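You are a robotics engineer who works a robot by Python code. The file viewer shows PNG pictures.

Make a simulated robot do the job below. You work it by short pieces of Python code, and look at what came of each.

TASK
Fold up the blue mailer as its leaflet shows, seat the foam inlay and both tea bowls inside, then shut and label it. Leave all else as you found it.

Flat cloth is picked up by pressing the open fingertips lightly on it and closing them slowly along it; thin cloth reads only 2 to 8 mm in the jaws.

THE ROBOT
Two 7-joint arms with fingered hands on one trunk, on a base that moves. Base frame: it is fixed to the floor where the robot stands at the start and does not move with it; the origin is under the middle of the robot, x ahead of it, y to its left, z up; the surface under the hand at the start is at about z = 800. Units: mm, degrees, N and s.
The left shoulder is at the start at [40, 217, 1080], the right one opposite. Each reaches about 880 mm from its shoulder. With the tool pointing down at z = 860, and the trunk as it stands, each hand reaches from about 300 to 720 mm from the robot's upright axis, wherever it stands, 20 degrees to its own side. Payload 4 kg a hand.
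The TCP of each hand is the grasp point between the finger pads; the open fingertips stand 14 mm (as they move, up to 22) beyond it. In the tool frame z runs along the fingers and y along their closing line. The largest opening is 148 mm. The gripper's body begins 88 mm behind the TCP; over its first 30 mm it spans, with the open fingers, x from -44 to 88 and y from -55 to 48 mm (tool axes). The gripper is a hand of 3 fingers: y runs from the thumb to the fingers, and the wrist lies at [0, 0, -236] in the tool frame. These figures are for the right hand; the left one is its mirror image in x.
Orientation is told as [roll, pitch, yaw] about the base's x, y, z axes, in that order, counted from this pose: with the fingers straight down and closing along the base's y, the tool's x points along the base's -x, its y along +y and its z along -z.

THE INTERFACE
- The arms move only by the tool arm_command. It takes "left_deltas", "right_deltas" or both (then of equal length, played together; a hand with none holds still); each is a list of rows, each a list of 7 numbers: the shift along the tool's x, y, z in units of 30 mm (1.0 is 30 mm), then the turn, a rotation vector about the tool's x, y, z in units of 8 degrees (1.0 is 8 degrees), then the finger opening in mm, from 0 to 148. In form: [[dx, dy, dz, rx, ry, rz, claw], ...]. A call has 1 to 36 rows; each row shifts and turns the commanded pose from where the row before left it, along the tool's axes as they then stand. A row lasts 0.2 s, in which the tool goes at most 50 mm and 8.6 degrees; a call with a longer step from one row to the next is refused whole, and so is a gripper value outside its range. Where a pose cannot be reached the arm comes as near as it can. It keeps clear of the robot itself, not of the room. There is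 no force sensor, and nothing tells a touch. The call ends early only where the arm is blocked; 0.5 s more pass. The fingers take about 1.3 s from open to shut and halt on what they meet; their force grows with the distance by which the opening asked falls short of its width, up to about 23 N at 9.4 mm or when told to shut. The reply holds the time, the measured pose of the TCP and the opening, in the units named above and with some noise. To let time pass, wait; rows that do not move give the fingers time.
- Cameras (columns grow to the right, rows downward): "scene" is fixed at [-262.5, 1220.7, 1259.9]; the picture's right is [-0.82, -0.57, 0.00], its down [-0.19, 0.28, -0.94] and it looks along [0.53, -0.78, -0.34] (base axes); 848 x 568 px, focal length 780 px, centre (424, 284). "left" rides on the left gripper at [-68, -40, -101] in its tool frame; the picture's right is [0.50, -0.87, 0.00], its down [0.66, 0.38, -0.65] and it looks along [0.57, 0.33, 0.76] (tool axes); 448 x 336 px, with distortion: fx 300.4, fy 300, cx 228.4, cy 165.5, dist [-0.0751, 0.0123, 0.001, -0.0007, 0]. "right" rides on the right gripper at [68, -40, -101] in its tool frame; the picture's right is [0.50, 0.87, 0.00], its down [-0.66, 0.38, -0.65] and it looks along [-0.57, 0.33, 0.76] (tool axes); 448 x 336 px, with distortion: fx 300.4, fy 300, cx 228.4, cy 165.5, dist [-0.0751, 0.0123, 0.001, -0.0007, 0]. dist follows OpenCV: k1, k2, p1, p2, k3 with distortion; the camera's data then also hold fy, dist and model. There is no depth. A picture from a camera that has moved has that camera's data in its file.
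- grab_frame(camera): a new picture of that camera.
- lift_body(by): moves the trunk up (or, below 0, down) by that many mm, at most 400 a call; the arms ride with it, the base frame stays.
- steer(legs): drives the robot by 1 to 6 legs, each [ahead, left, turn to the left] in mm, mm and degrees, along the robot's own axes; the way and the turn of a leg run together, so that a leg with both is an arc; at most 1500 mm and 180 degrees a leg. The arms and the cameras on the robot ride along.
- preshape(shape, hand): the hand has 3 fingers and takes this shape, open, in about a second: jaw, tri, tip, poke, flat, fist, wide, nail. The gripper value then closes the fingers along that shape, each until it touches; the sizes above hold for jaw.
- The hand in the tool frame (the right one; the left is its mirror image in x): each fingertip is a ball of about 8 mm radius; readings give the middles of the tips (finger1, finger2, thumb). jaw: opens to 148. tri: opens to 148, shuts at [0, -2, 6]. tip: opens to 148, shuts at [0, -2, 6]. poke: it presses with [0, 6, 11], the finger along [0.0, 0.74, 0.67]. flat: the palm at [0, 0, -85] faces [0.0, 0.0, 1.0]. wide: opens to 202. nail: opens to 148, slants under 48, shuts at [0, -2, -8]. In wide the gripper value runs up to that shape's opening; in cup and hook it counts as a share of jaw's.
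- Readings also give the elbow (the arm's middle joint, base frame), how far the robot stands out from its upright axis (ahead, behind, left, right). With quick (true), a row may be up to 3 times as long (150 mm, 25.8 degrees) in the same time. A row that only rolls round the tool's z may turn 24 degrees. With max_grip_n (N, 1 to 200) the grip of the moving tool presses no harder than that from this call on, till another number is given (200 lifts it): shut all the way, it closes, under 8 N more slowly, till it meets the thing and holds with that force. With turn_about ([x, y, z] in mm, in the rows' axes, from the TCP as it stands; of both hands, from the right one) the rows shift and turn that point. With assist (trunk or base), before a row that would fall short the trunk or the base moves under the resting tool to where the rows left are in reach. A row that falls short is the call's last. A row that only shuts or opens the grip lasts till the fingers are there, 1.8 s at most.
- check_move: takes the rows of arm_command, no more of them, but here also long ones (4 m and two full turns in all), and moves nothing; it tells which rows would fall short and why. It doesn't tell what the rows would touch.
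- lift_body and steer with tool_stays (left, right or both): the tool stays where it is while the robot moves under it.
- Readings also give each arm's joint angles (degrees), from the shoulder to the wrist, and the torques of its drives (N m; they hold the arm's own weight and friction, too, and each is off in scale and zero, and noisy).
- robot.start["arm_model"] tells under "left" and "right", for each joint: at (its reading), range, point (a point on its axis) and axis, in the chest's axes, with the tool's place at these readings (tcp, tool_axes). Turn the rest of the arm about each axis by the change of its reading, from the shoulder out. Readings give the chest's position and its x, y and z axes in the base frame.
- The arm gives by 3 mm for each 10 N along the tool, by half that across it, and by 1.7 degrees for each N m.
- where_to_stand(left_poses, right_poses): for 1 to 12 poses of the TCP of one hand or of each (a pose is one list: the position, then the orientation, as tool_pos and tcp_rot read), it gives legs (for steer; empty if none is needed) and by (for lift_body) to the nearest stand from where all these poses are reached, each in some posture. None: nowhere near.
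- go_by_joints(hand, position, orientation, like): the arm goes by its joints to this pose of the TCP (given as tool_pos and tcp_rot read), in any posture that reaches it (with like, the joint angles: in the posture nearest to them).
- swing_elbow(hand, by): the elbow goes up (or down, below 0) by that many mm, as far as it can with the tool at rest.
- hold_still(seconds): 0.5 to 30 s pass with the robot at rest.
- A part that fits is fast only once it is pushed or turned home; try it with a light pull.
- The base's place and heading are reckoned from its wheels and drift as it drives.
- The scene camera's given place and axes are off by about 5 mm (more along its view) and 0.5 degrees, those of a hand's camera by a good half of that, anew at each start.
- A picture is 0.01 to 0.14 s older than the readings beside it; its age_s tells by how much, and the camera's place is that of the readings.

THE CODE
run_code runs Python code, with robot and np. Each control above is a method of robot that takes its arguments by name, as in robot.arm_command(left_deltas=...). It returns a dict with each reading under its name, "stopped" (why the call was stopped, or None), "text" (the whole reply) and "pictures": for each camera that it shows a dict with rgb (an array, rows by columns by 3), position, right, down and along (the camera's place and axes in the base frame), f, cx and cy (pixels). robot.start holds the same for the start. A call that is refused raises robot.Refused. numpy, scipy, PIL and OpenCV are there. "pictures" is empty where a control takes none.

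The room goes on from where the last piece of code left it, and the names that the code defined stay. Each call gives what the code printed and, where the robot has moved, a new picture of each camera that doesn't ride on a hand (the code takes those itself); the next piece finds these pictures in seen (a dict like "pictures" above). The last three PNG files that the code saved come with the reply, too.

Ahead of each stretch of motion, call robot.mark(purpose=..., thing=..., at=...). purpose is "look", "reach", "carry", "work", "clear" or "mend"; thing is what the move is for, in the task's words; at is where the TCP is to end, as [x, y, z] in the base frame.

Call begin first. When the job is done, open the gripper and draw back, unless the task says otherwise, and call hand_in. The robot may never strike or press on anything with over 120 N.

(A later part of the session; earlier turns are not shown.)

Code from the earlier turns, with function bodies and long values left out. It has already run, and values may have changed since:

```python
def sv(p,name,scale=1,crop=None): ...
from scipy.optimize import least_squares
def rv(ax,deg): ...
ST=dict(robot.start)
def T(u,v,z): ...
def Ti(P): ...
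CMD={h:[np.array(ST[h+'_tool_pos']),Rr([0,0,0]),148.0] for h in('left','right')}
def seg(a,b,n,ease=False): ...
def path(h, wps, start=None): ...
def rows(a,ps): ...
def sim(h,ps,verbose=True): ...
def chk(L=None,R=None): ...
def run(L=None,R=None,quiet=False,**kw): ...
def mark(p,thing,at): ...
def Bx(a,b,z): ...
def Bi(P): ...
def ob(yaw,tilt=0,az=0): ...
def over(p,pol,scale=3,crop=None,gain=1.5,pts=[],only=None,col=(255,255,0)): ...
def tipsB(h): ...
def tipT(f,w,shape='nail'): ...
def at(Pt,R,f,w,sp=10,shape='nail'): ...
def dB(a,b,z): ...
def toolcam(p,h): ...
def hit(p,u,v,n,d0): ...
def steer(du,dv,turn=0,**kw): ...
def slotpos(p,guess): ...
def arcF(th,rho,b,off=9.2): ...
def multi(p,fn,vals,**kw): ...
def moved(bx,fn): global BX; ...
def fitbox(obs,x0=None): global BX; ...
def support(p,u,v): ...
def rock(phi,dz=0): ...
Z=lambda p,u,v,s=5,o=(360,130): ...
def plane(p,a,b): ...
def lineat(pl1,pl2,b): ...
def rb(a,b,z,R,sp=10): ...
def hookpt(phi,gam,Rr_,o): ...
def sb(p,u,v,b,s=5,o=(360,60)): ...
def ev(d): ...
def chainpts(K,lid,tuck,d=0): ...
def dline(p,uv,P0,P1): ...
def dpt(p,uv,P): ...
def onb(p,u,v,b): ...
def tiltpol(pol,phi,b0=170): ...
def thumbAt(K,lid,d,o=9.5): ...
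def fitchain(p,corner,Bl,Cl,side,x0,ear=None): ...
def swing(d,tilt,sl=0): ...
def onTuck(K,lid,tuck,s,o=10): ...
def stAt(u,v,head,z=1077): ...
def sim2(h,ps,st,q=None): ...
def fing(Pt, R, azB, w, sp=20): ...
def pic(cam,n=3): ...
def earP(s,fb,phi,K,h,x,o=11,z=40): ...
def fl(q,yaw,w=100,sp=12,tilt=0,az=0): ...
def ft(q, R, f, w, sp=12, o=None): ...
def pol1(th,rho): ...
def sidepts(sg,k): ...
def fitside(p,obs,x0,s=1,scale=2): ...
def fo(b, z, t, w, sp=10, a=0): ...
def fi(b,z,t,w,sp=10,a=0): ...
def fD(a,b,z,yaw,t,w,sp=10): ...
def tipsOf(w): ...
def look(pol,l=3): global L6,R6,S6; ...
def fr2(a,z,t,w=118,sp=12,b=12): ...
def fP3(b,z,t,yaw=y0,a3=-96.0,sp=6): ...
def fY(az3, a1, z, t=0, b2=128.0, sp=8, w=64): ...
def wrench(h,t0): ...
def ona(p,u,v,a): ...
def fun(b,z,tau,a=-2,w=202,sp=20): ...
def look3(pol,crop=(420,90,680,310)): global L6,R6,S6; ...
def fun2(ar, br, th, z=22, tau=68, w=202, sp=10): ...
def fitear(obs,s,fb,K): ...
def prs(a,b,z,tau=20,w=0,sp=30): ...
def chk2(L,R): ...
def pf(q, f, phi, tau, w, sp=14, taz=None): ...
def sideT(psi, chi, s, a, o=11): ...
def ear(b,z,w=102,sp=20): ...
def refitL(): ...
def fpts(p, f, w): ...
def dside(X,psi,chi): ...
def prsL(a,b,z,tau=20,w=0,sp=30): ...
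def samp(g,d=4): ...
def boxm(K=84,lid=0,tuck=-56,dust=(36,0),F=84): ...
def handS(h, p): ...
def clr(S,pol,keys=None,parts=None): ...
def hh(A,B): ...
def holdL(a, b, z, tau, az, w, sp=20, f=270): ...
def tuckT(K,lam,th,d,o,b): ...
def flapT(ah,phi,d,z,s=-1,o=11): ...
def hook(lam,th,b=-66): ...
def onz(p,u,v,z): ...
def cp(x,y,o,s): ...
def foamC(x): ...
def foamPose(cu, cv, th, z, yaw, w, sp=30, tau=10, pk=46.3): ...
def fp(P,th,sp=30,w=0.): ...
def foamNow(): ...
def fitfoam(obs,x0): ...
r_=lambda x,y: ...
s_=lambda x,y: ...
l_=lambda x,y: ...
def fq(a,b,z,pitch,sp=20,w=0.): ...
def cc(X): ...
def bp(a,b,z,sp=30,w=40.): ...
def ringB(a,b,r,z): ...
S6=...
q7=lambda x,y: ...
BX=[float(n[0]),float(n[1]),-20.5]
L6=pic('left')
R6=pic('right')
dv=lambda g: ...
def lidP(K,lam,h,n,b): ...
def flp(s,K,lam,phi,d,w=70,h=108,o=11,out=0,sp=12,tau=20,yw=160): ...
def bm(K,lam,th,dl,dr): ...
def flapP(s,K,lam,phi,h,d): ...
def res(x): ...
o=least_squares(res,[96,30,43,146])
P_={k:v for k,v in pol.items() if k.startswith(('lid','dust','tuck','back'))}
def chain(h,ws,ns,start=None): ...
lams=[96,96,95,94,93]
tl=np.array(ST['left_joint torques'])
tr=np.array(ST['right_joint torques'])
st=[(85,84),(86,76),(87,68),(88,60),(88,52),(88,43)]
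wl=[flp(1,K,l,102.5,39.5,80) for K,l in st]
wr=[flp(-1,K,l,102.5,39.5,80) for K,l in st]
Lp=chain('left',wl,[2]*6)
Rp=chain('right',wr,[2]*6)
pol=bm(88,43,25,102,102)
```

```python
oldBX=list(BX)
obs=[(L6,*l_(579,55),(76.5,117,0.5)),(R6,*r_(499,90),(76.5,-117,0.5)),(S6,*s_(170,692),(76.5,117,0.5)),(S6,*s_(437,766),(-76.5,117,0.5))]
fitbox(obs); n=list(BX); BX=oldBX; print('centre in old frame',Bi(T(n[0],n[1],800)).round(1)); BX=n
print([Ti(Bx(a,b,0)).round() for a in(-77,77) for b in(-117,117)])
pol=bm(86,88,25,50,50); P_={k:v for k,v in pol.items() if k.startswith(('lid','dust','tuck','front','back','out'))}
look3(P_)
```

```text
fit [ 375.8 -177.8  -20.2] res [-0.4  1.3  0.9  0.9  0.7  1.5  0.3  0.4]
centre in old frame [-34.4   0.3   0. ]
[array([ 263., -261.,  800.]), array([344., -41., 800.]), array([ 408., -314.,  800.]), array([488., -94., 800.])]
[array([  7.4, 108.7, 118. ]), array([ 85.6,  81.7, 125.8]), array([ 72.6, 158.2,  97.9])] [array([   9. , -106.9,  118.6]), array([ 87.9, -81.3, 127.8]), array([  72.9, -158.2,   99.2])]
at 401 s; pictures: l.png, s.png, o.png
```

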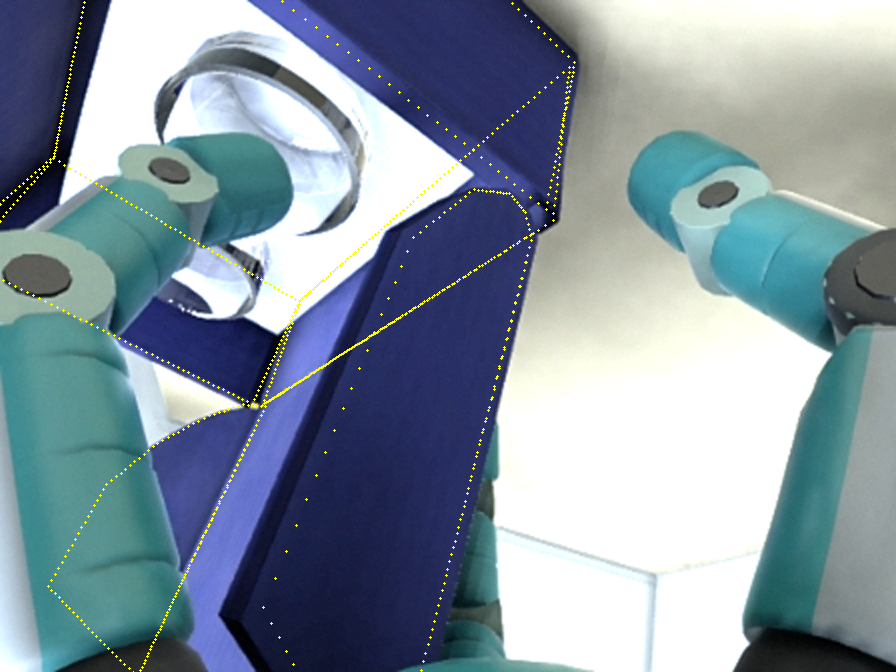

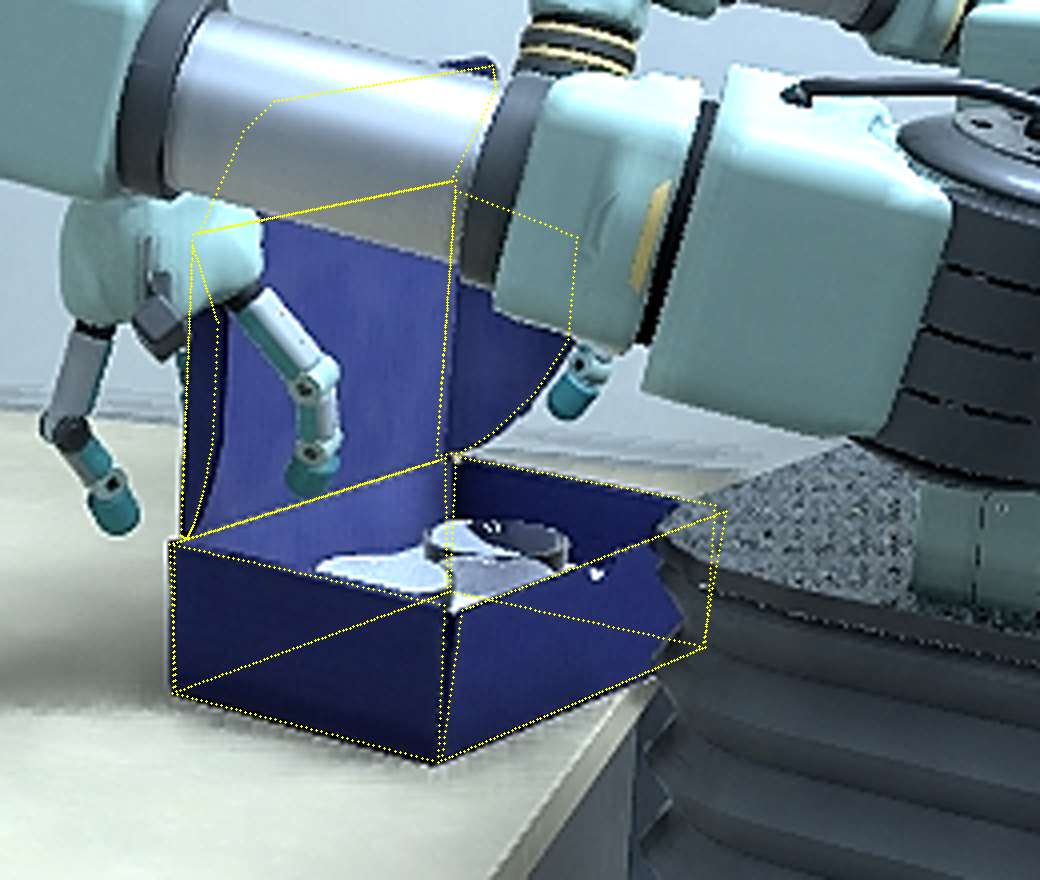

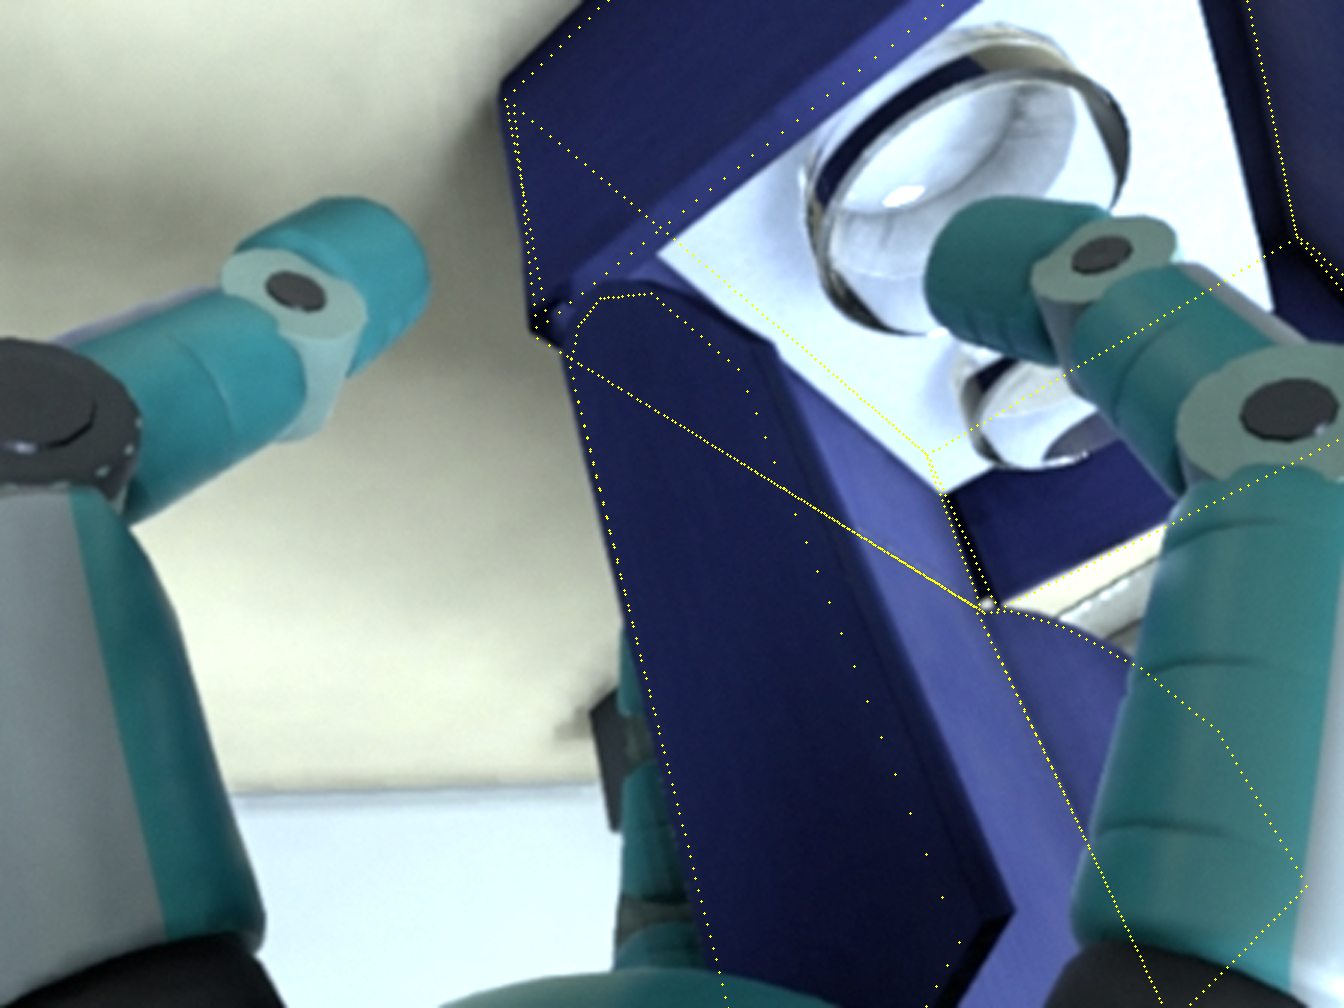

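```python
dbv=lambda:Bx(0,1,0)-Bx(0,0,0); dav=lambda:Bx(1,0,0)-Bx(0,0,0)
def crd(s,K,lam,bb,n,w=42,h=108,beta=15,tau=22,yw=160,sp=12,sh=0,rl=None):
    # front fingertip n in front of the lid, at |b|=bb; hand turns with the lid
    q=lidP(K,lam,h,n,s*bb)+[sh,0,0]
    R=rv(dbv(),beta-(90-(lam if rl is None else rl)))@(ob(yw,tau,270) if s>0 else ob(180-yw,tau,90)); f=150 if s>0 else 30
    return (Bx(*q)-R@tipT(f,w,'jaw'),R,float(w),sp)
def lidC(K,lam,X):
    d=np.array([X[0]-76.5-72*np.cos(np.radians(K)),X[2]-1.2-72*np.sin(np.radians(K))]); return np.array([d@dv(lam),d@dv(lam-90),X[1]]).round(1)
for w in(36,42,48):
    p=crd(1,86,90,110,38,w); S=handS('left',p); m=bm(86,90,25,99,99)
    print(w,'rear h,n,b',lidC(86,90,S[30][0][0]),clr(S,m,keys=('lid','tuck'),parts=('150','270','body','cam')),clr(S,m,keys=('tuck','dust0'),parts=('30',)),clr(S,m,keys=('dust0',),parts=('150',)))
p=crd(1,88,38,110,38,42); print(clr(handS('left',p),bm(88,38,25,99,99),keys=('out0','front')))
for s,h in((1,'left'),(-1,'right')):
    ws=[crd(s,84,95,160,42),crd(s,84,92,110,38),crd(s,84,92,110,38,sh=40),crd(s,88,65,110,38,sh=40),crd(s,88,38,110,38,sh=40)]
    pth=path(h,[w_[:3]+(30,) for w_ in ws]); sim2(h,pth,ST); chk(**{h[0].upper():pth})
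```

```text
36 rear h,n,b [102.6  -4.4  95.7] {'lid': (20, '270'), 'tuck': (27, '150')} {'tuck': (17, '30'), 'dust0': (-1, '30')} {'dust0': (-1, '150')}
42 rear h,n,b [102.   -9.3  94.1] {'lid': (23, '270'), 'tuck': (27, '150')} {'tuck': (21, '30'), 'dust0': (3, '30')} {'dust0': (-1, '150')}
48 rear h,n,b [101.4 -14.1  92.4] {'lid': (26, '270'), 'tuck': (26, '150')} {'tuck': (24, '30'), 'dust0': (8, '30')} {'dust0': (-1, '150')}
{'front': (43, '150'), 'out0': (23, '150')}
  left err 0.2 elbow v 169.0 306.0 u 441.0 452.0 z 1158.0 qmin [ 104.   13. -108.   51. -145.   66.   75.] qmax [110.  34. -99. 133. -79. 111. 157.]
left 15 rows; ik err 0.2 elbow v 169.0 306.0 z 1158.0 end [ 443.  304. 1176.] q [ 109.   33. -108.  133. -145.   70.  157.]
   every row is in reach
  right err 0.3 elbow v -525.0 -422.0 u 11.0 200.0 z 1058.0 qmin [  81.   30.  -94.   53. -134.   77.   55.] qmax [ 103.   64.  -73.  134. -101.  132.  114.]
right 15 rows; ik err 0.3 elbow v -525.0 -422.0 z 1058.0 end [  11. -525. 1058.] q [  81.   64.  -73.  134. -134.   77.  114.]
   every row is in reach
at 401 s; pictures: scene
```

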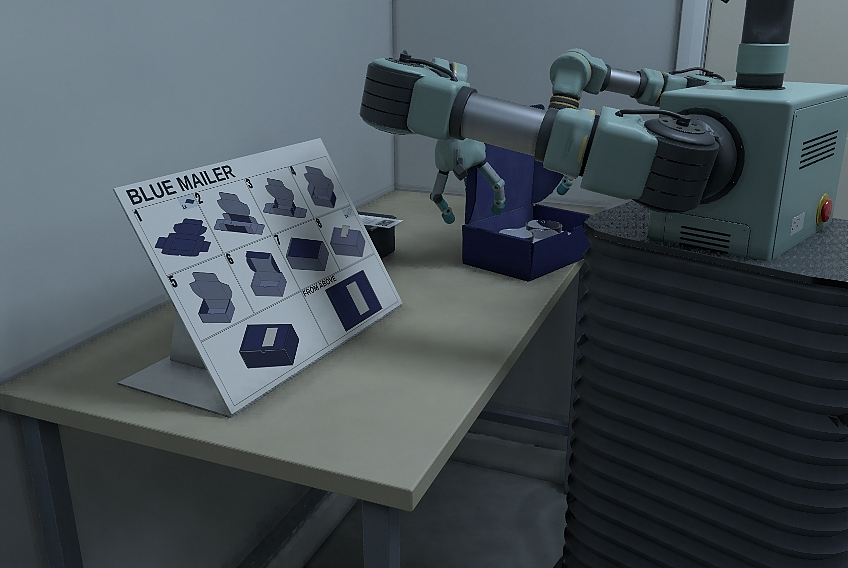

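```python
kw=dict(w=44,yw=152,beta=4)
pol=bm(84,96,25,56,56)
out={}
for s,h in((1,'left'),(-1,'right')):
    P0,R0,w0=CMD[h]
    ws=[(P0+dav()*13+s*dbv()*10+[0,0,3],R0,80),(P0+dav()*16+s*dbv()*48+[0,0,22],R0,76),crd(s,84,96,166,40,h=95,**{**kw,'w':54,'beta':-2,'yw':155}),crd(s,84,96,150,35,**kw),crd(s,84,96,128,35,**kw),crd(s,84,96,111,35,**kw)]
    out[h]=chain(h,ws,[1,2,2,2,2,2])
    print(h,[min(clr(handS(h,p),pol,keys=('lid','tuck','dust','out')).values()) for p in out[h][:8]],[round(p[2]) for p in out[h]])
    print(lidC(84,96,handS(h,out[h][-1])[30 if s>0 else 150][0][0]))
chk2(out['left'],out['right'])
```

```text
left [(-6, '30'), (-3, '30'), (9, '150'), (9, '150'), (16, '150'), (11, '150'), (6, '150'), (-3, '150')] [80, 78, 76, 65, 54, 49, 44, 44, 44, 44, 44]
[113.9 -11.4  88.4]
right [(-6, '150'), (-2, '150'), (11, '30'), (9, '30'), (16, '30'), (11, '30'), (6, '30'), (-3, '30')] [80, 78, 76, 65, 54, 49, 44, 44, 44, 44, 44]
[113.9 -11.4 -88.4]
every row is in reach
at 401 s; pictures: scene
```

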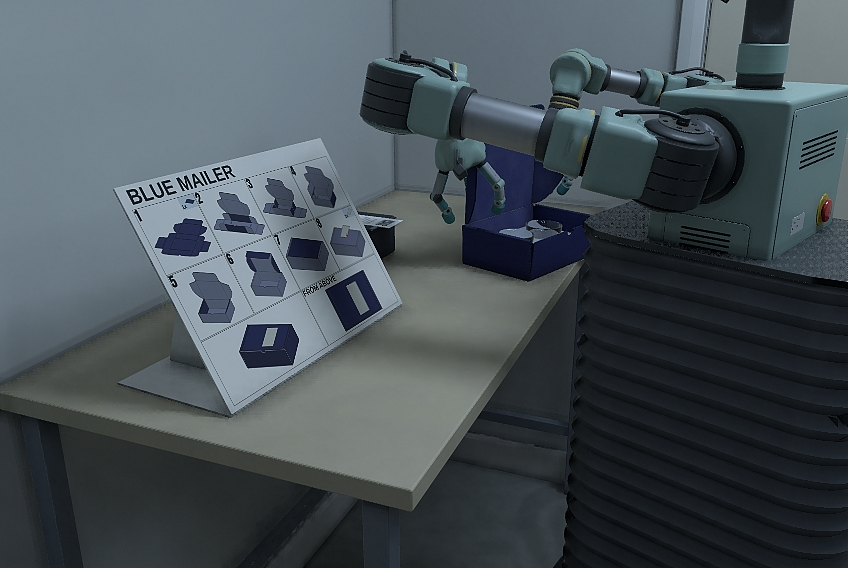

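```python
for h in out:
    for p,w in zip(out[h],[80,80,72,60,50,44,44,44,44,44,44]): p[2]=float(w)
mark('mend',"mailer's dust flaps",out['left'][-1][0]); run(L=out['left'],R=out['right'])
pol=bm(84,94,25,100,100); look3({k:v for k,v in pol.items() if k.startswith(('lid','dust','tuck','front','back','out'))})
```

```text
>> ["left joints allow a turn about the tool's z of: [250.0, -90.0]", "right joints allow a turn about the tool's z of: [110.0, -230.0]"]
left uvz [ 501.1 -100.8  982.9] err [ 0.5  1.1 -0.9] rot err [ 0.2  0.3 -0.3] w 44.5 elbow [ 447.  223. 1179.]
   q [107.1, 20.7, -97.8, 72.8, -83.1, 98.4, 84.0] tq [20.12, -0.55, 8.53, -0.82, 0.87, -0.37, 0.04]
   tips [[471.7, -90.8, 982.0], [508.2, -129.7, 984.2], [518.8, -84.1, 965.4]]
right uvz [ 423.1 -316.1  982.7] err [ 1.3  0.3 -1.1] rot err [-0.2  0.2  0.1] w 45.6 elbow [ 157. -456. 1134.]
   q [100.1, 38.8, -84.5, 74.8, -102.7, 119.4, 64.5] tq [18.3, -4.24, 7.89, 1.05, 0.85, 0.23, -0.24]
   tips [[394.3, -304.6, 983.5], [447.6, -297.4, 983.6], [425.7, -341.3, 964.9]]
[array([ 60. , 114.7, 182. ]), array([107.8,  90.7, 184.2]), array([101.9, 137.3, 165.4])] [array([  61.1, -112.6,  183.5]), array([108.6, -87.5, 183.6]), array([ 103.2, -136.3,  164.9])]
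at 404 s; pictures: scene, l.png, s.png, o.png
```

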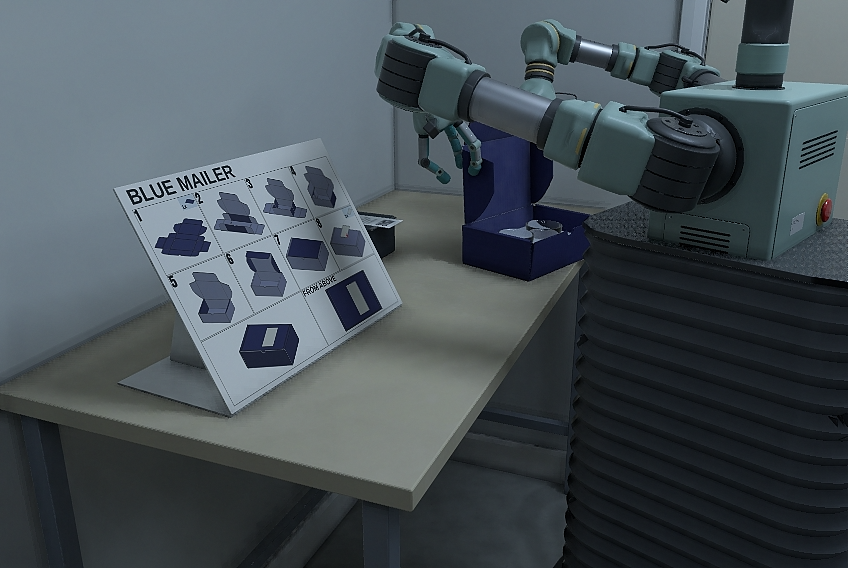

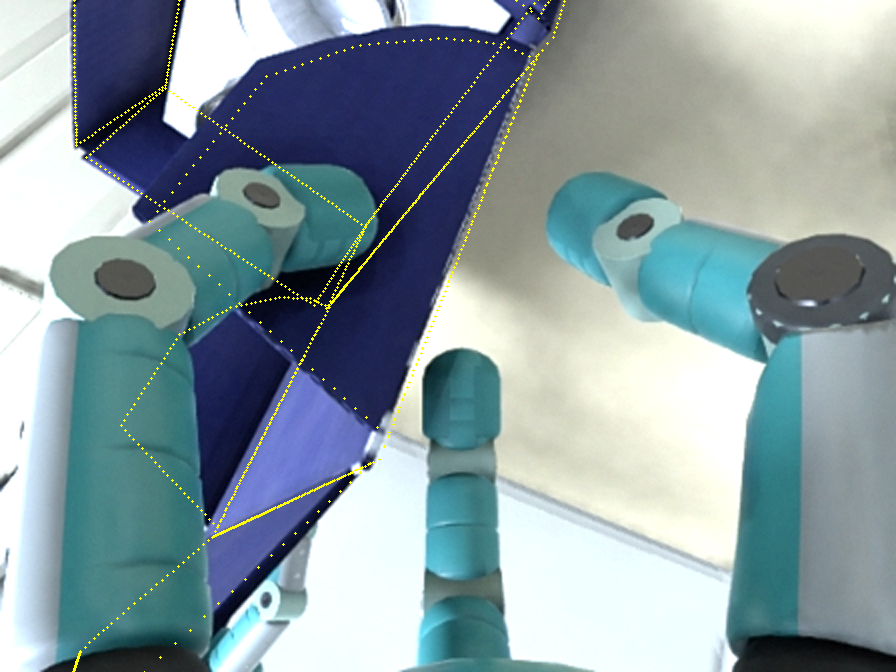

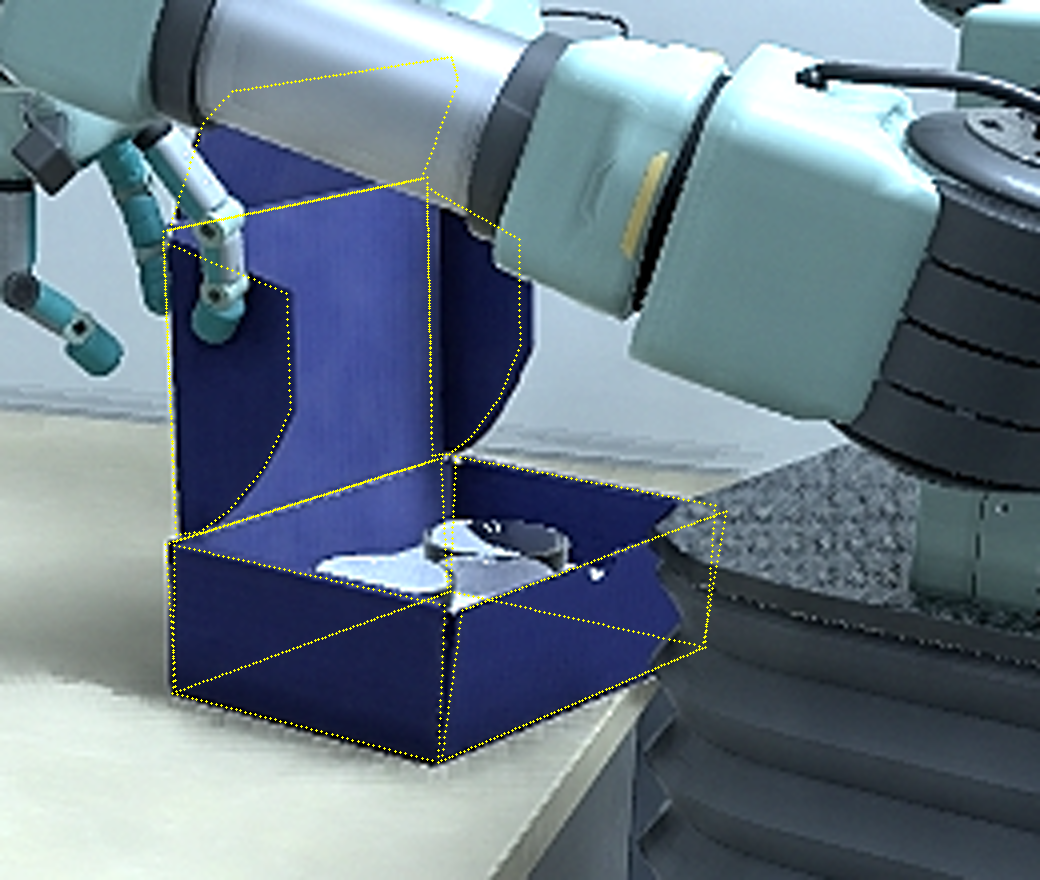

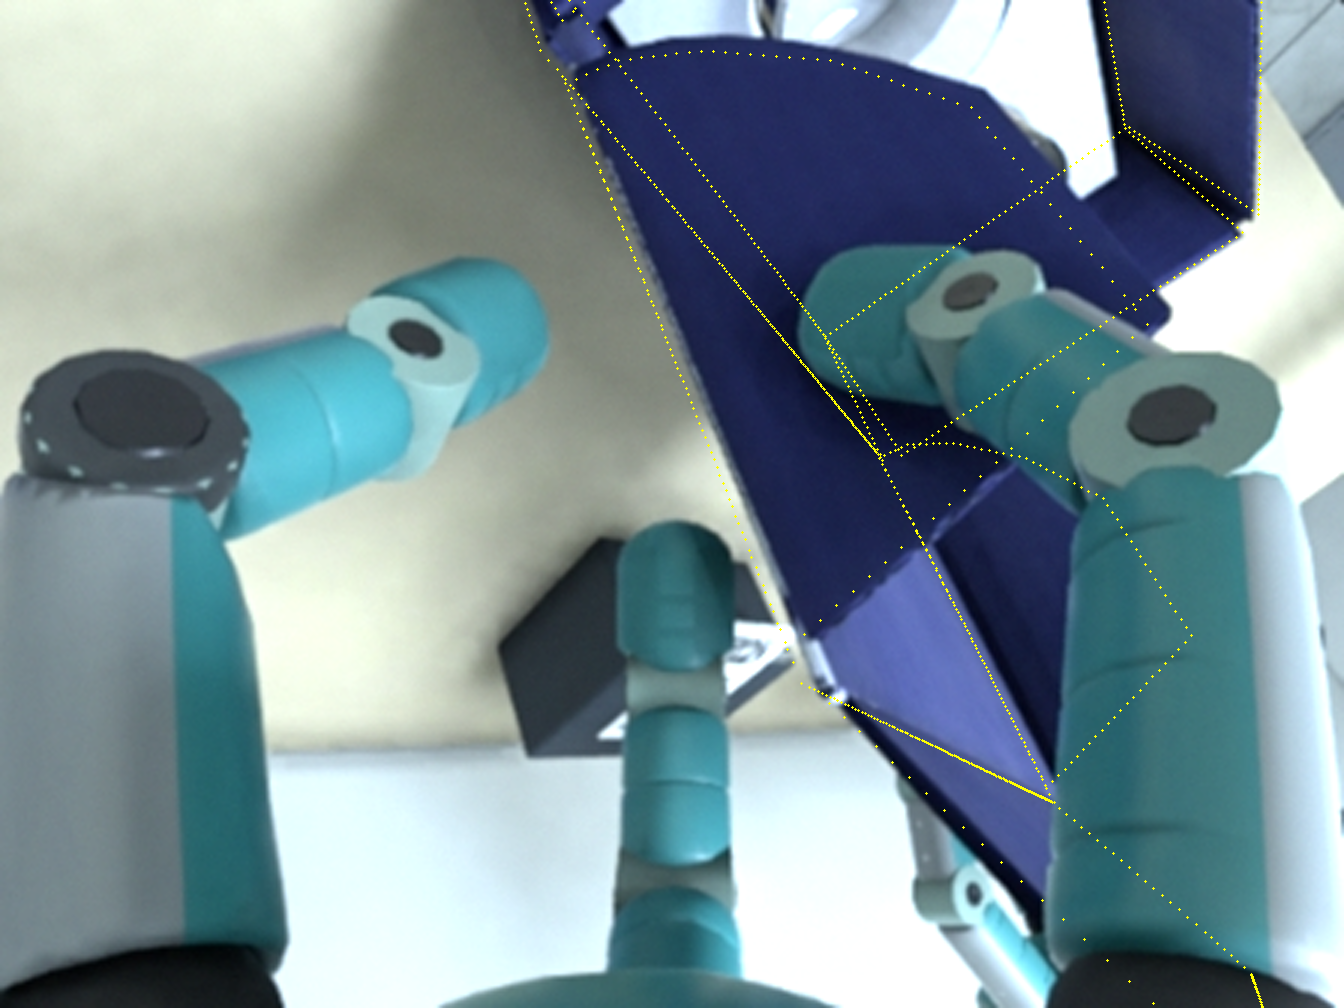

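```python
out={}
for s,h in((1,'left'),(-1,'right')):
    out[h]=chain(h,[crd(s,84,100,109.5,34,sh=10,rl=94,**kw),crd(s,84,104,109.5,34,sh=42,rl=92,**kw)],[2,3]); sim(h,out[h])
    print(Bi(out[h][-1][0]-CMD[h][0]+Bx(0,0,0)).round(1))
t=robot.check_move(left_deltas=rows(CMD['left'],out['left']),right_deltas=rows(CMD['right'],out['right']))['text'].split('\n')[0]; print(t)
if t.startswith('every'):
    mark('mend','mailer',out['left'][-1][0]); run(L=out['left'],R=out['right'])
    n=Ti(Bx(40,0,0)); BX=[float(n[0]),float(n[1]),BX[2]]
    pol=bm(84,102,25,100,100); look3({k:v for k,v in pol.items() if k.startswith(('lid','dust','tuck','front','back','out'))})
```

```text
left 5 rows; ik err 0.2 elbow v 175.0 214.0 z 1176.0 end [ 442.  175. 1176.] q [ 106.   13. -100.   54.  -84.  102.   71.]
[58.6 -1.5  4.1]
right 5 rows; ik err 0.3 elbow v -455.0 -426.0 z 1135.0 end [ 196. -426. 1144.] q [ 101.   31.  -88.   56. -104.  119.   53.]
[58.6  1.5  4.1]
every row is in reach
>> ["left joints allow a turn about the tool's z of: [240.0, -100.0]", "right joints allow a turn about the tool's z of: [120.0, -220.0]"]
left uvz [ 554.8 -122.2  987.3] err [-0.2  1.3 -0.5] rot err [ 0.2  0.  -0.2] w 43.9 elbow [ 445.  184. 1178.]
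   q [106.8, 14.2, -100.0, 56.0, -84.6, 101.4, 71.9] tq [21.48, -1.0, 6.89, -0.69, 0.8, -0.21, 0.05]
   tips [[525.4, -116.4, 985.9], [561.9, -151.1, 989.8], [573.7, -105.9, 970.7]]
right uvz [ 478.2 -334.4  986.8] err [ 0.9  0.8 -1. ] rot err [-0.1  0.5  0.3] w 44.2 elbow [ 194. -424. 1148.]
   q [101.7, 30.8, -87.9, 57.1, -104.4, 119.5, 53.2] tq [20.76, -3.34, 7.73, 0.91, 0.81, 0.31, -0.12]
   tips [[451.6, -319.9, 985.4], [502.5, -315.5, 988.7], [482.0, -360.0, 969.8]]
[array([ 79.2, 109.2, 185.9]), array([125.5,  89.2, 189.8]), array([121. , 135.7, 170.7])] [array([  80.2, -107.3,  185.4]), array([126.4, -85.6, 188.7]), array([ 122.5, -134.4,  169.8])]
at 406 s; pictures: scene, l.png, s.png, o.png
```

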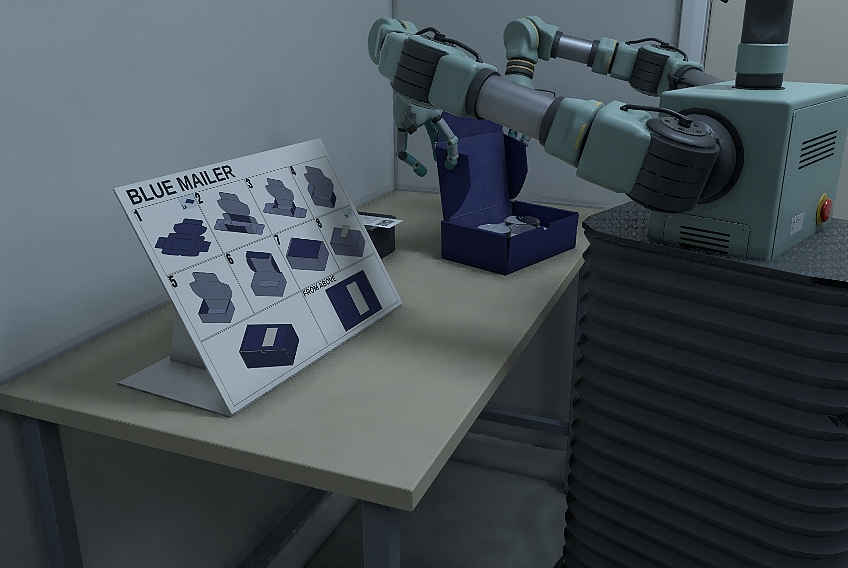

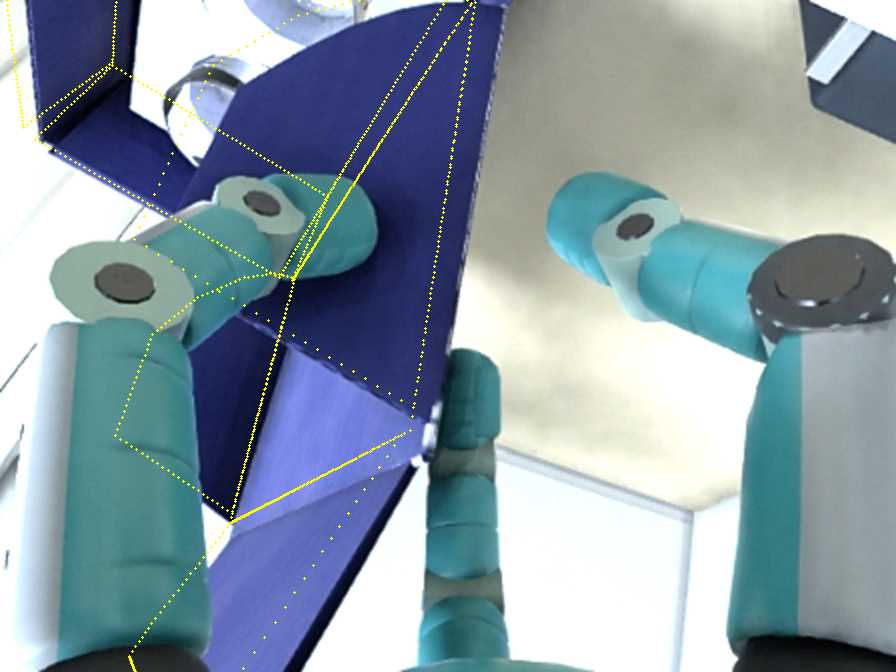

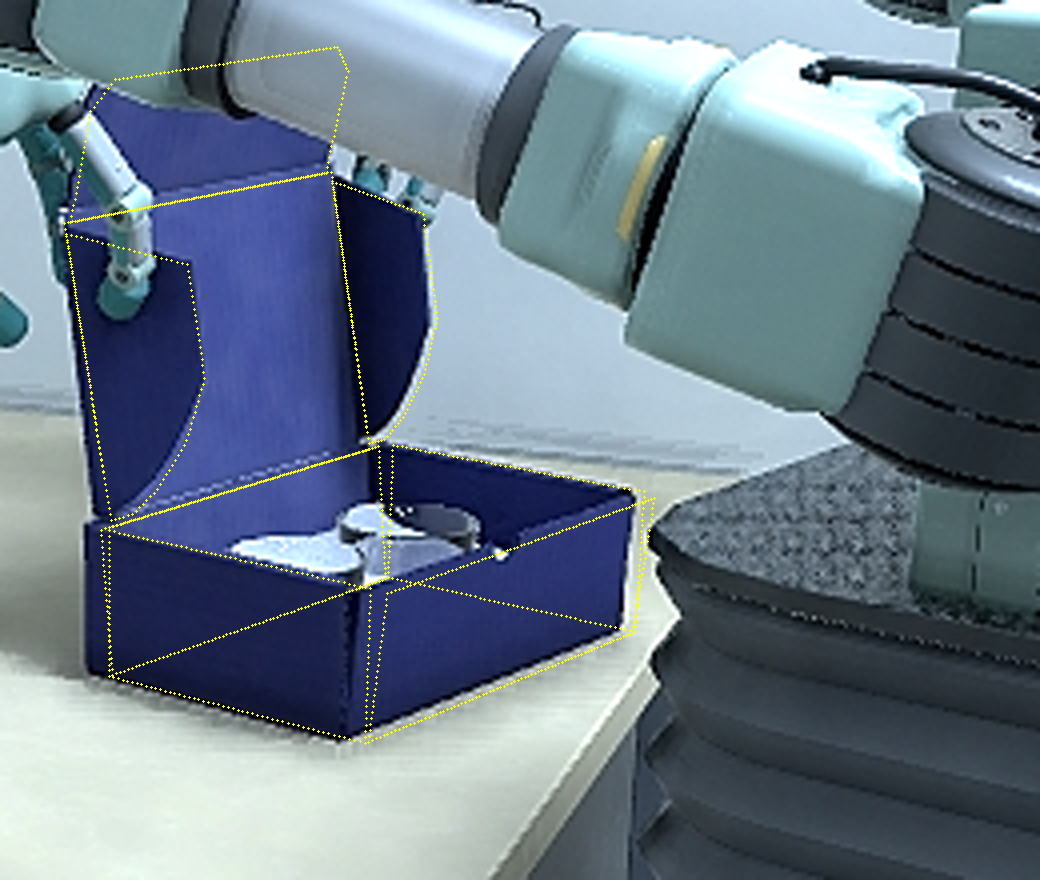

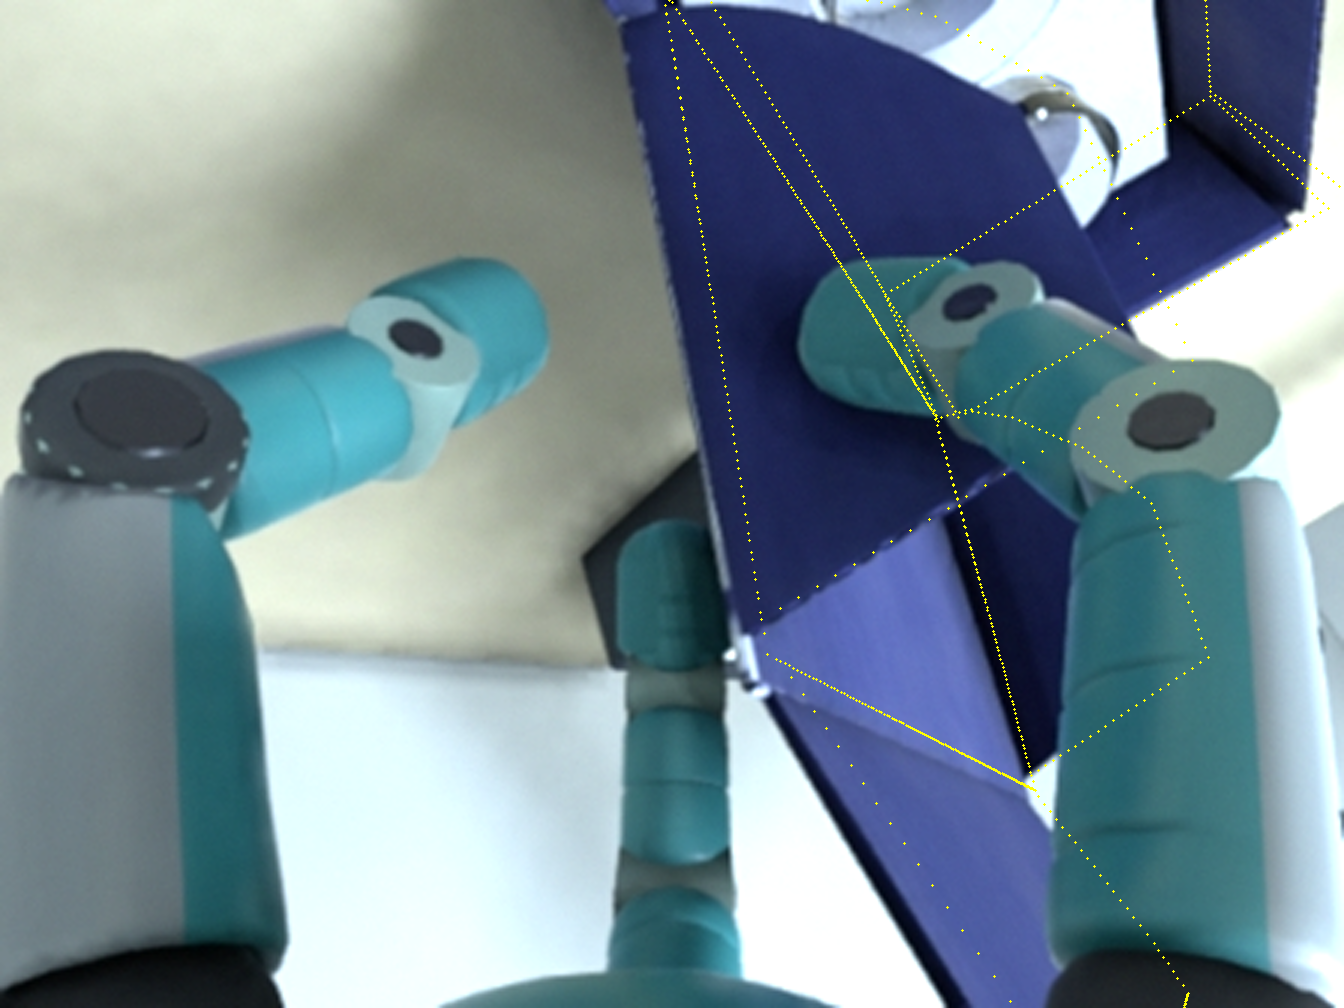

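```python
oldBX=list(BX)
obs=[(S6,*s_(87,672),(76.5,117,0.5)),(S6,*s_(345,738),(-76.5,117,0.5)),(S6,*s_(622,628),(-76.5,-117,0.5)),(R6,*r_(1305,209),(-84,113.5,73)),(L6,*l_(40,138),(-84,-113.5,73))]
fitbox(obs); n=list(BX); BX=oldBX; print('centre in old frame',Bi(T(n[0],n[1],800)).round(1)); BX=n
def res(x):
    K,lam=x
    return dpt(L6,l_(420,462),Bx(*lidP(K,lam,149,0,105.5)))+dpt(R6,r_(757,692),Bx(*lidP(K,lam,149,0,-105.5)))+dpt(L6,l_(503,10),Bx(*lidP(K,lam,0,0,105.5)))+dpt(R6,r_(622,22),Bx(*lidP(K,lam,0,0,-105.5)))
o=least_squares(res,[85,98]); print(o.x.round(1),o.fun.round(1)); K_,l0=o.x
for h in('left','right'): print([lidC(K_,l0,Bi(t)) for t in tipsB(h)])
```

```text
fit [ 423.6 -199.3  -21.7] res [ 1.5  0.1 -1.   0.6  0.5  0.9  0.4  0.5  0.6  0.2]
centre in old frame [12.3 -3.7  0. ]
[85.8 99.3] [-0.4  0.8 -0.8 -2.3 -1.2  7.8 -0.3 -6.9]
[array([108.5,  35.8, 114.6]), array([119.9,  -9.7,  95.8]), array([100.1,  -7.2, 142.2])]
[array([ 109.1,   29.2, -101.8]), array([119.8, -15.3, -78.9]), array([ 100.6,  -15.8, -127.8])]
at 406 s; pictures: none, as the robot has not moved
```

```python
BX=oldBX; n=Ti(Bx(12.3,0.5,0)); BX=[float(n[0]),float(n[1]),-20.4]
def cr2(s,K,lam,h,lean,bb=109.0,n=38,yw=152,w=44): return crd(s,K,lam,bb,n,w=w,h=h,beta=lean,rl=90,yw=yw)
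out={}
for s,h in((1,'left'),(-1,'right')):
    out[h]=chain(h,[cr2(s,86,88,106,2),cr2(s,87,78,105,-4),cr2(s,88,68,105,-10)],[2,2,2])
    print([Bi(p[0]).round() for p in [CMD[h]]+out[h]])
chk2(out['left'],out['right'])
tl=np.array(ST['left_joint torques']);tr=np.array(ST['right_joint torques'])
mark('work',"mailer's lid",out['left'][-1][0]); run(L=out['left'],R=out['right']); print(wrench('left',tl),wrench('right',tr))
pol=bm(88,68,25,100,100); look3({k:v for k,v in pol.items() if k.startswith(('lid','dust','tuck','front','back','out'))})
```

```text
[array([ 97., 113., 188.]), array([ 83., 112., 185.]), array([ 70., 112., 182.]), array([ 60., 112., 178.]), array([ 51., 112., 175.]), array([ 42., 112., 171.]), array([ 33., 112., 167.])]
[array([  98., -113.,  188.]), array([  84., -113.,  185.]), array([  70., -112.,  182.]), array([  60., -112.,  178.]), array([  51., -112.,  175.]), array([  42., -112.,  171.]), array([  33., -112.,  167.])]
every row is in reach
>> ["left joints allow a turn about the tool's z of: [270.0, -70.0]", "right joints allow a turn about the tool's z of: [120.0, -250.0]"]
left uvz [ 495.9 -102.4  966.9] err [ 0.7 -0.7  0.3] rot err [-0.1 -0.2 -0.1] w 45.0 elbow [ 446.  272. 1178.]
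   q [107.4, 28.5, -96.5, 97.4, -97.3, 77.7, 105.6] tq [18.72, -0.09, 8.2, -0.32, 0.47, -0.3, -0.02]
   tips [[467.5, -94.9, 957.5], [500.8, -132.6, 974.0], [518.7, -87.6, 954.3]]
right uvz [ 419.7 -310.3  966.2] err [ 2.7  1.8 -0.4] rot err [ 0.   0.2 -0.1] w 44.7 elbow [ 103. -493. 1105.]
   q [94.0, 48.7, -76.1, 99.2, -109.3, 99.6, 81.9] tq [15.9, -2.15, 7.46, 0.82, 0.37, 0.02, -0.21]
   tips [[393.1, -297.9, 955.7], [443.2, -290.8, 973.4], [427.2, -337.4, 953.2]]
(array([ 1.1, -2.4,  4.9]), array([ 2.69, -0.34,  0.17])) (array([ 3.1,  0.6, 11.5]), array([-2.27,  2.78,  0.37]))
[array([  4.7, 109. , 157.5]), array([ 49.1,  85.2, 174. ]), array([ 50.2, 133.6, 154.3])] [array([   5.8, -107.3,  155.7]), array([ 50.3, -83.2, 173.4]), array([  51.5, -132.4,  153.2])]
at 408 s; pictures: scene, l.png, s.png, o.png
```

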